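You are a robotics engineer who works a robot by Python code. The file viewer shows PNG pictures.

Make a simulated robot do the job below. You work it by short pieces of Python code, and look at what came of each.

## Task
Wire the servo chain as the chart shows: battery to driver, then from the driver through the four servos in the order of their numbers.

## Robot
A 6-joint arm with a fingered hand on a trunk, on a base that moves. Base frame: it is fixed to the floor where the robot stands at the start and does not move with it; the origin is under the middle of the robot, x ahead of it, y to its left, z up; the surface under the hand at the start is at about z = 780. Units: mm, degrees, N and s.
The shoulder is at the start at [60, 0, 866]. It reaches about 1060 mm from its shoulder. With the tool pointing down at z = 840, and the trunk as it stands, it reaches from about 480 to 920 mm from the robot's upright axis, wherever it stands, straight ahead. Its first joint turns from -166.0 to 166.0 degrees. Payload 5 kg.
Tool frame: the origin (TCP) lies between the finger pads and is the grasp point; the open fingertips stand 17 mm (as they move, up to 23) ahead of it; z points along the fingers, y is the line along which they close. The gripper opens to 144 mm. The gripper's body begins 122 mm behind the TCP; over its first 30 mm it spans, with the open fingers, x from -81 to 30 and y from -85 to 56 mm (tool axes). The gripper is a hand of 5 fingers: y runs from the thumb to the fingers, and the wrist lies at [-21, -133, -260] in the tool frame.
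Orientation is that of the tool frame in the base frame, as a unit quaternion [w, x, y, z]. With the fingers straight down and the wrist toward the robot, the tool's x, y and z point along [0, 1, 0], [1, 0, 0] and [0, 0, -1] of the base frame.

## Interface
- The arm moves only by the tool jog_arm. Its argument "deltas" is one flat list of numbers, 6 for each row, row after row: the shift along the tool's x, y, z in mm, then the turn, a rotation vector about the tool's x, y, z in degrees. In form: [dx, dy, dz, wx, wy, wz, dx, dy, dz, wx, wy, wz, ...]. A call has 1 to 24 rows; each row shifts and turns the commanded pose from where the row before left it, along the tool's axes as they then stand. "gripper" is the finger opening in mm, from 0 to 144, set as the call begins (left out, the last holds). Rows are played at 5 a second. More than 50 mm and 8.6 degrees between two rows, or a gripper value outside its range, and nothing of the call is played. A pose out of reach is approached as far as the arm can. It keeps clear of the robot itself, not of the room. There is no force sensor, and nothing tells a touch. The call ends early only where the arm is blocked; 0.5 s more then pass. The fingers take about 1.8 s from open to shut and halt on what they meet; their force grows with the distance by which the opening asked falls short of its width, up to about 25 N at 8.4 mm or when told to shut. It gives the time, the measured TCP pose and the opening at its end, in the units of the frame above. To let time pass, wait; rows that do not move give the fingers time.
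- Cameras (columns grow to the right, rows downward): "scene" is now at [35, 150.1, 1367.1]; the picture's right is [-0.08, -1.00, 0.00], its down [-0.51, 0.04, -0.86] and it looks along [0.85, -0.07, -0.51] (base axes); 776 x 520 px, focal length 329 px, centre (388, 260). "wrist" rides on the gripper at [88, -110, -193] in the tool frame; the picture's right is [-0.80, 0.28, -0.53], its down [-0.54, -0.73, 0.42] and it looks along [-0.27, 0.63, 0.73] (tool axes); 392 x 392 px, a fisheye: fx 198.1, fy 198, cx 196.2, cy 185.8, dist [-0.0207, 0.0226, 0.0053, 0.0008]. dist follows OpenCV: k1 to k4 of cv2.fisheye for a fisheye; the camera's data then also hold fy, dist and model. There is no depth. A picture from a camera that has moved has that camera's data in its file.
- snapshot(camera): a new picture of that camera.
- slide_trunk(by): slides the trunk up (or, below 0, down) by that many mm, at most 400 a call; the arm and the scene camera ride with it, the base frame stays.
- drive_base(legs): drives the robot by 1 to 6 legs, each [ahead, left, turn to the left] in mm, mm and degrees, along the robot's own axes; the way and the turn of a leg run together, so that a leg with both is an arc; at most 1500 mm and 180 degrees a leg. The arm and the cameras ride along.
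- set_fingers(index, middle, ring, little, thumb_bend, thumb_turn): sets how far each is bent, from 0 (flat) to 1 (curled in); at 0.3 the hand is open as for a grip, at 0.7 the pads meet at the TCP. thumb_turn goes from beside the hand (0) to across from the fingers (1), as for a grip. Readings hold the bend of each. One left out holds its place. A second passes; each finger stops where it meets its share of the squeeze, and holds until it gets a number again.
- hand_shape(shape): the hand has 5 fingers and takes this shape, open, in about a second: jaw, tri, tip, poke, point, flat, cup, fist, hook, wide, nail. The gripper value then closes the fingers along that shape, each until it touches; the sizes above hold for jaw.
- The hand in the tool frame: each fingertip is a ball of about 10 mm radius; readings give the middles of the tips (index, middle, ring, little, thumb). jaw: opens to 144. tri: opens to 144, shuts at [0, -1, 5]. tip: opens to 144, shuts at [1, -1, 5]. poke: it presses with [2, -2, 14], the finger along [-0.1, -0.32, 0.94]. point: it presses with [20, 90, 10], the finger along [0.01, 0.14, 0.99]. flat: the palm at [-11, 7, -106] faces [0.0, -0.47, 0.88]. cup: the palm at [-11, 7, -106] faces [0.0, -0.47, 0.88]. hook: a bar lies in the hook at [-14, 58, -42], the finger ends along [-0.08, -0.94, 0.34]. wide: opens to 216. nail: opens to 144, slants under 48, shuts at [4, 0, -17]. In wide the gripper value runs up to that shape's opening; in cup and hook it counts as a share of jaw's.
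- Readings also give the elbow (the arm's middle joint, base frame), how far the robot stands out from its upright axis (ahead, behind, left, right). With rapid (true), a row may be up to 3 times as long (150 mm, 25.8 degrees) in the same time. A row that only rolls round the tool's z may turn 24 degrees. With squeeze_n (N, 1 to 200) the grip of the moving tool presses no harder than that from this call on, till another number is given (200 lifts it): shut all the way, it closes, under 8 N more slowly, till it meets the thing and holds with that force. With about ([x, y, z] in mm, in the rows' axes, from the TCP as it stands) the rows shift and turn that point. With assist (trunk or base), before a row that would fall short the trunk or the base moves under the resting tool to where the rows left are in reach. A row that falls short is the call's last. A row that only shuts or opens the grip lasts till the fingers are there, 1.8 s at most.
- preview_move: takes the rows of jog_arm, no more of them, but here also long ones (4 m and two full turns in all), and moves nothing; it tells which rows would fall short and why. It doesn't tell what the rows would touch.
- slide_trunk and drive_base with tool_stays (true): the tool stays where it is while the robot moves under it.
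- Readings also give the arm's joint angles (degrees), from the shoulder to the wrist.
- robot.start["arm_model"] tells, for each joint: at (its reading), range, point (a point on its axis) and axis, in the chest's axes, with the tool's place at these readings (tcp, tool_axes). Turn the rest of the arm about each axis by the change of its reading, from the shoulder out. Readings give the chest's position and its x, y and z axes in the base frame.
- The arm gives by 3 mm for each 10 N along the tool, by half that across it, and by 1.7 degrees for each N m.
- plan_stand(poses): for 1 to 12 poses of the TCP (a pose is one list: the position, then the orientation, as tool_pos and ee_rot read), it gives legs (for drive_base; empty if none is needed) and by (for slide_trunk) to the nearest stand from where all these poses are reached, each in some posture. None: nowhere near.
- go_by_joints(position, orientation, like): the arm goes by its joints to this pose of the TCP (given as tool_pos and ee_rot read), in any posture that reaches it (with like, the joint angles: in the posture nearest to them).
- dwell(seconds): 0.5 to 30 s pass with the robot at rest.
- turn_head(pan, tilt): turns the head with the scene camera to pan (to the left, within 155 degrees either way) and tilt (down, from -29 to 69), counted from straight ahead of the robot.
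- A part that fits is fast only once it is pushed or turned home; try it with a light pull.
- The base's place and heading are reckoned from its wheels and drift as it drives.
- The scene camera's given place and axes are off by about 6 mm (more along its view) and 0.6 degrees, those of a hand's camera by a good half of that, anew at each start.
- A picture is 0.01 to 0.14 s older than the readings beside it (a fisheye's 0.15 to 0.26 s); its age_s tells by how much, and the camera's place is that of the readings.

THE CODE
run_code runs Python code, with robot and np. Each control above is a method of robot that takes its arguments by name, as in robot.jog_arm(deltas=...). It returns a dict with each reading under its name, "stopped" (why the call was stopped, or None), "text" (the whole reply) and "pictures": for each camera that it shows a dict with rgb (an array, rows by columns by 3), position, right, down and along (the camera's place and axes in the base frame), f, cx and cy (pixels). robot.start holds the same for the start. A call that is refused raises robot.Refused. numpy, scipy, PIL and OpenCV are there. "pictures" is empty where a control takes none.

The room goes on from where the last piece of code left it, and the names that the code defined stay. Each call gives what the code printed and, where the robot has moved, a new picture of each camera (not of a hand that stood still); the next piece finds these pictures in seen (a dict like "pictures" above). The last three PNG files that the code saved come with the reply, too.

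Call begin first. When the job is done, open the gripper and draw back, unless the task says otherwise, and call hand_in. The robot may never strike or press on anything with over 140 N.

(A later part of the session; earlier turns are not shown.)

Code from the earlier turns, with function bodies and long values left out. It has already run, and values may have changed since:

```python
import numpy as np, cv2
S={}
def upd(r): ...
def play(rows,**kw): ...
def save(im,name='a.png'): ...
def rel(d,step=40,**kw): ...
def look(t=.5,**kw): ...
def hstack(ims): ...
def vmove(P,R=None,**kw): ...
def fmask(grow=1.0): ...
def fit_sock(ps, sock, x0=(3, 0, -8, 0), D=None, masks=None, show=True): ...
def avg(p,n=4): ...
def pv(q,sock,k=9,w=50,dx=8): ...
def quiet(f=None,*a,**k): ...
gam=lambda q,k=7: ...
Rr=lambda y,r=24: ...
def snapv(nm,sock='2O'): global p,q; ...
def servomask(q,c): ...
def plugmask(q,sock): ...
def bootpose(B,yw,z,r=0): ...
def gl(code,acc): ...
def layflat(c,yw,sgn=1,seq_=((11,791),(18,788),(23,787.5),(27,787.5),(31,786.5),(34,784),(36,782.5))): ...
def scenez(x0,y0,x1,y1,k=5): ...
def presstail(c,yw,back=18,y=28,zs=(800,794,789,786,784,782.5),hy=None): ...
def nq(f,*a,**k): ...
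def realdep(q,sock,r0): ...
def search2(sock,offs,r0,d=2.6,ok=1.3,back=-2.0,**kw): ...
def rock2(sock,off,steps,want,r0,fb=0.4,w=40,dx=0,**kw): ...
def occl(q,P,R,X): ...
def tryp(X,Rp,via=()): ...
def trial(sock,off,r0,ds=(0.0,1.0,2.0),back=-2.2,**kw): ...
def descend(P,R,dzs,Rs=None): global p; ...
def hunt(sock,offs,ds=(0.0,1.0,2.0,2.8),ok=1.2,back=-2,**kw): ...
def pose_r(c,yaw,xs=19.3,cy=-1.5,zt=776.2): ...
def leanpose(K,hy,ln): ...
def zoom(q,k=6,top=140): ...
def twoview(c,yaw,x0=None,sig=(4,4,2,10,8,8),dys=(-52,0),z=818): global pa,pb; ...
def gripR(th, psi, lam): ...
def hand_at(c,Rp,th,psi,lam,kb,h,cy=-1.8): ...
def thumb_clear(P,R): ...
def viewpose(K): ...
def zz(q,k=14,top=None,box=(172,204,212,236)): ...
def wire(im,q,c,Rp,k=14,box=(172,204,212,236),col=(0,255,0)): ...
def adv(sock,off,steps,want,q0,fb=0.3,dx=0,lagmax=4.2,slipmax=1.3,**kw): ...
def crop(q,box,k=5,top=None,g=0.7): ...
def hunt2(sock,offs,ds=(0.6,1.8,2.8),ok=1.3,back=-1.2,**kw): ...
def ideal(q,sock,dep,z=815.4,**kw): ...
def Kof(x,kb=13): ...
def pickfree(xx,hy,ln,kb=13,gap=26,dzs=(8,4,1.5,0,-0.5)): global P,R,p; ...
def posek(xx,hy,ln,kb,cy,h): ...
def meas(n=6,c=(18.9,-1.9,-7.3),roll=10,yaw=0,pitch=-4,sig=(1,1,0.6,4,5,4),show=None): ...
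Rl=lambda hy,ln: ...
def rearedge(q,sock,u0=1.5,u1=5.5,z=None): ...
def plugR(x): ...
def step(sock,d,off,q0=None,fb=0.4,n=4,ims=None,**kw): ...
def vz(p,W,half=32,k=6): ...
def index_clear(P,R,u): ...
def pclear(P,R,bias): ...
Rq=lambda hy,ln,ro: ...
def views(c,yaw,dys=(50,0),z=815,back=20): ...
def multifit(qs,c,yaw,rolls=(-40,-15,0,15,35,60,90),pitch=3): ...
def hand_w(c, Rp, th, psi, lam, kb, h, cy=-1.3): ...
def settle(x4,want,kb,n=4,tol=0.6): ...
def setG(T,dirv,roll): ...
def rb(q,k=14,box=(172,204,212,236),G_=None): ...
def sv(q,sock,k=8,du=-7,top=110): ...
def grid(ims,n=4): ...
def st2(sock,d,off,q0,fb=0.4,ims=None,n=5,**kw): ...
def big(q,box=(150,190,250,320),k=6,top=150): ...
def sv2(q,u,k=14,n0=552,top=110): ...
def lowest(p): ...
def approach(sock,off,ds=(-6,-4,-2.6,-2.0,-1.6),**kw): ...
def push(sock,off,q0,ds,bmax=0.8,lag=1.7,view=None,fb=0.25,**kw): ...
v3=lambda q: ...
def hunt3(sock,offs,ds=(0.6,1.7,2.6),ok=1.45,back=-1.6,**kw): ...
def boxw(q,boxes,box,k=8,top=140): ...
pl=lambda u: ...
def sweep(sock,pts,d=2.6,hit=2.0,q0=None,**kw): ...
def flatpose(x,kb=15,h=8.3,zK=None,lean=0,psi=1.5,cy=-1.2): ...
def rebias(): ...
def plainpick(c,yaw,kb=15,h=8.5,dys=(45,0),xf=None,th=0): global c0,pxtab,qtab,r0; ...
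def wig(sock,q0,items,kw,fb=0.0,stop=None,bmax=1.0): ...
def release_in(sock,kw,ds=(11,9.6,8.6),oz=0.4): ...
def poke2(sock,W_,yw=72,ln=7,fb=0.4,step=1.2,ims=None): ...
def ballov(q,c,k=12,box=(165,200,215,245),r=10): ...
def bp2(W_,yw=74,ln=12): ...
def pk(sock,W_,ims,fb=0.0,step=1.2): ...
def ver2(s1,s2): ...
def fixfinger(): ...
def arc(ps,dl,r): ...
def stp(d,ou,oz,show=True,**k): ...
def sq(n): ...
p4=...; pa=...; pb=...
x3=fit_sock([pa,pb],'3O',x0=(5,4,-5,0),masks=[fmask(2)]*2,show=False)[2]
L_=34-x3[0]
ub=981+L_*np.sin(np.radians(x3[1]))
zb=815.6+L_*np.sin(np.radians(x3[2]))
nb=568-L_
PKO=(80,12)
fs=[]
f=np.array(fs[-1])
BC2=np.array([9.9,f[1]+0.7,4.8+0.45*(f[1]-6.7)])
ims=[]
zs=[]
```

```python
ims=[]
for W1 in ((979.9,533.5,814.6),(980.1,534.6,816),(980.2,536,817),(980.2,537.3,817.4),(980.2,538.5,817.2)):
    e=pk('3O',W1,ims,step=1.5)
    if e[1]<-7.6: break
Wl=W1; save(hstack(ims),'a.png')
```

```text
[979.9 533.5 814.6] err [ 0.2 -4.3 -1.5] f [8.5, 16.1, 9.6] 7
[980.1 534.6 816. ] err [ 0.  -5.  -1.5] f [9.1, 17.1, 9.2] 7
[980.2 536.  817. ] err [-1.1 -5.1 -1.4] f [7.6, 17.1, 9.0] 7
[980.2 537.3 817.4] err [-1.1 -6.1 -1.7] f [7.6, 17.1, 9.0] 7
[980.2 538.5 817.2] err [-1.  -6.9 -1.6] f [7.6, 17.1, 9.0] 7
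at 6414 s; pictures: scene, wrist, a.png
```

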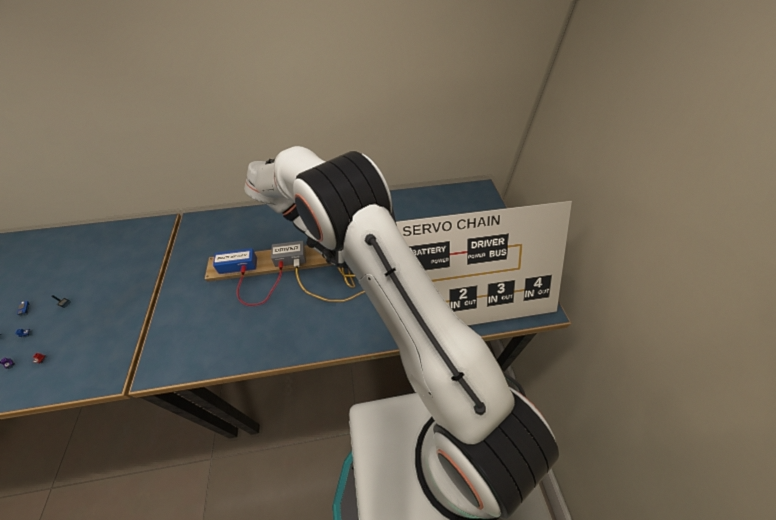

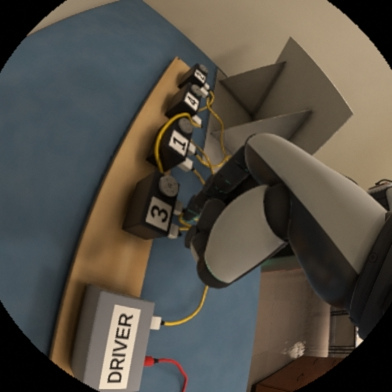

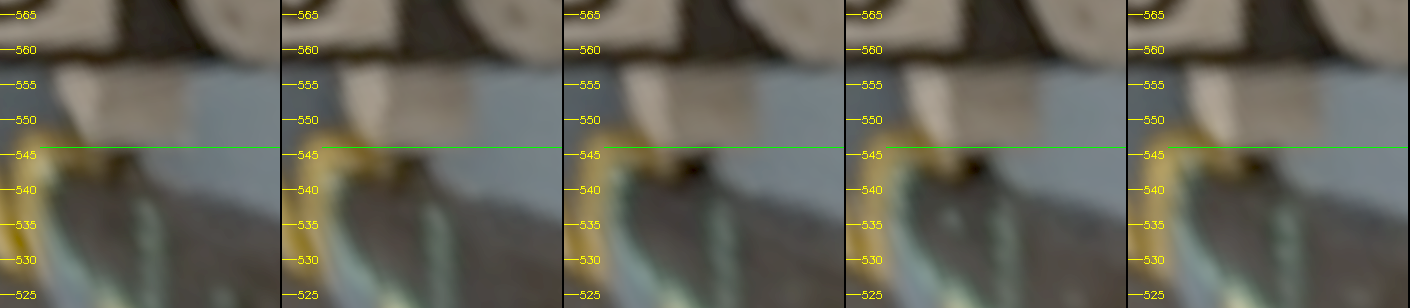

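```python
with quiet():
    vmove(*bp2((980.0,521,815.8),*PKO),step=30); vmove(*bp2((983,519,830),*PKO),step=6); vmove(np.array([985,535,892.]),Rl(90,5),step=16,astep=6)
upd(robot.hand_shape(shape='nail')); VS={}
with quiet():
    play([[0]*6],gripper=23,squeeze_n=200); rebias()
    for nm,P_,yw in (('a',(1020,600,892),140),('b',(1065,592,895),113),('c',(1112,600,895),138),('d',(1160,592,895),113),('e',(1205,600,892),138),('f',(1252,592,892),113),('g',(1298,600,890),138)):
        vmove(np.array(P_,float),Rl(yw,0),step=25,astep=8); VS[nm]=look()
for sk,ks in (('3I','ab'),('3O','ab'),('1I','cd'),('1O','cd'),('4I','ef'),('2I','fg'),('2O','fg')):
    fit_sock([VS[k] for k in ks],sk,x0=(7,0,0,0),masks=[fmask(2)]*2,show=False)
save(grid([pv(VS[k],s_,dx=15,w=66,k=7) for k,s_ in (('a','3I'),('c','1I'),('e','4I'),('g','2I'))],2),'a.png')
```

```text
3I depth 6.89 yaw 0.2 pitch -1.4 roll 1.9 off -0.23 0.44
3O depth 6.58 yaw -0.2 pitch -5.5 roll 2.8 off 0.10 0.37
1I depth 6.62 yaw 0.1 pitch 0.9 roll 0.4 off -0.29 0.10
1O depth 6.40 yaw -0.1 pitch -3.2 roll 2.3 off -0.27 0.29
4I depth 6.50 yaw -1.4 pitch -5.4 roll 8.3 off -0.92 1.05
2I depth 6.84 yaw 2.1 pitch -6.0 roll 3.1 off -0.47 -0.03
2O depth 6.62 yaw 1.9 pitch -7.4 roll 1.5 off -0.42 0.01
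at 6433 s; pictures: scene, wrist, a.png
```

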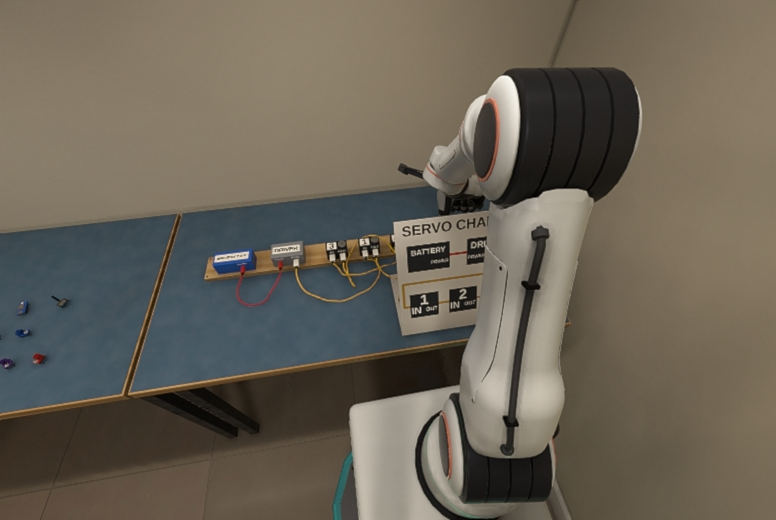

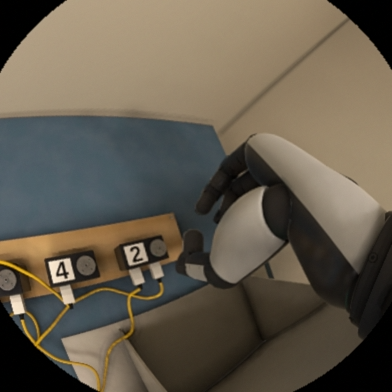

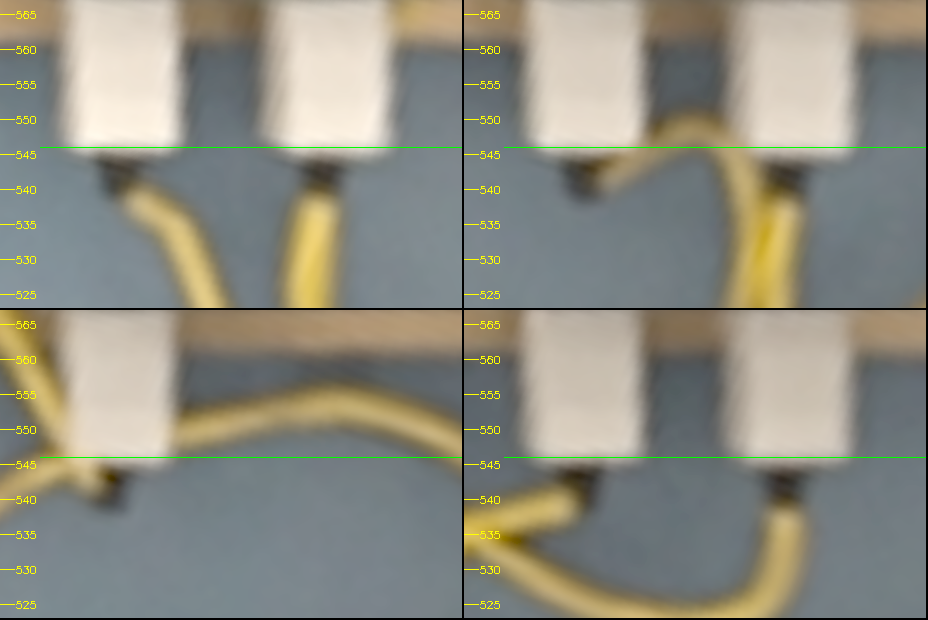

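```python
with quiet():
    vmove(np.array([1200,595,910.]),Rl(110,0),step=30,astep=8); vmove(np.array([1030,590,910.]),Rl(110,0),step=35,astep=8)
    vmove(np.array([955,592,895.]),Rl(115,0),step=30,astep=8); va=look(); vmove(np.array([905,600,892.]),Rl(138,0),step=25,astep=8); vb=look()
    vmove(np.array([800,590,900.]),Rl(135,0),step=30,astep=8); vc=look()
fit_sock([va,vb],'DB',x0=(7,0,0,0),masks=[fmask(2)]*2,show=False)
save(hstack([pv(vb,'DP',dx=22,w=80,k=7),pv(vc,'BP',dx=0,w=44,k=7)]),'a.png')
with quiet():
    vmove(np.array([820,520,960.]),Rl(130,0),step=30,astep=8); play([[0]*6]*3,gripper=80,squeeze_n=200); vmove(np.array([830,400,990.]),Rl(130,0),step=30,astep=8); vd=look()
save(cv2.resize(vd['rgb'][60:260,20:300],None,fx=4,fy=4,interpolation=cv2.INTER_CUBIC),'b.png')
```

```text
DB depth 6.43 yaw -0.4 pitch -3.9 roll 1.4 off -0.15 0.37
at 6446 s; pictures: scene, wrist, a.png, b.png
```

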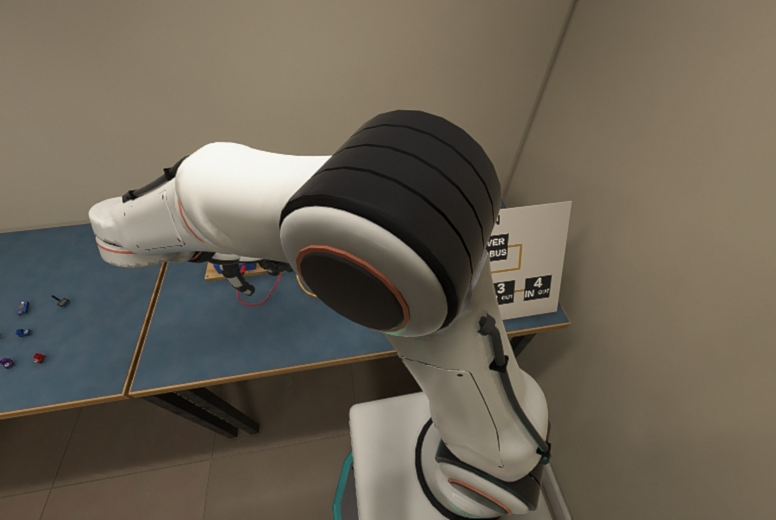

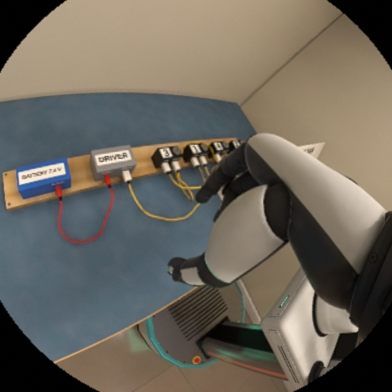

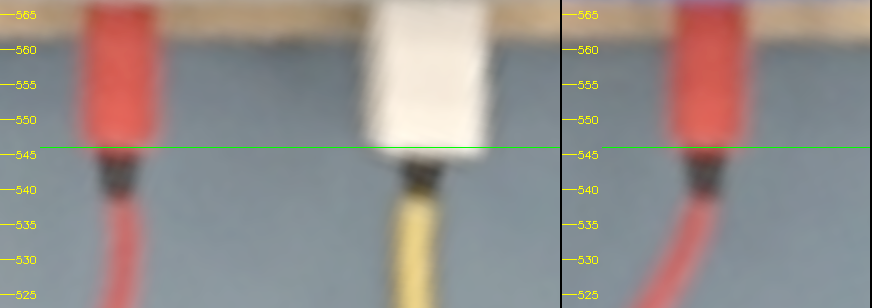

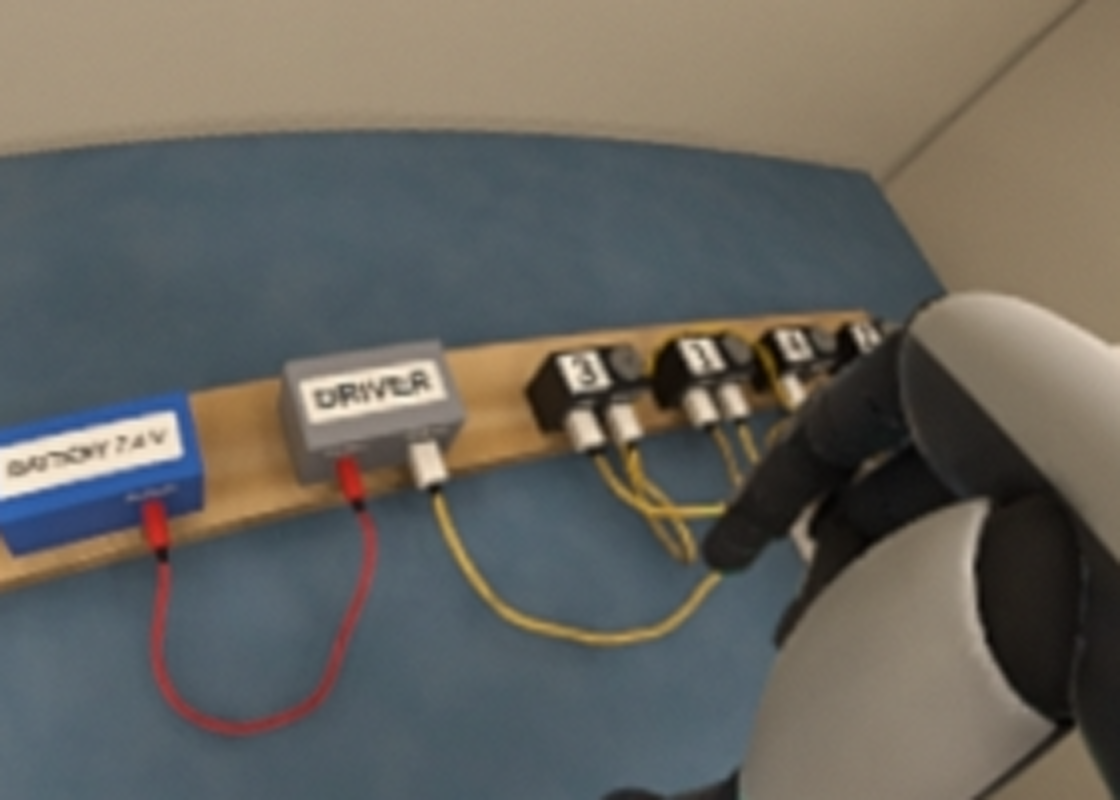

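Request:
hand_in()

```text
Handed in.
```

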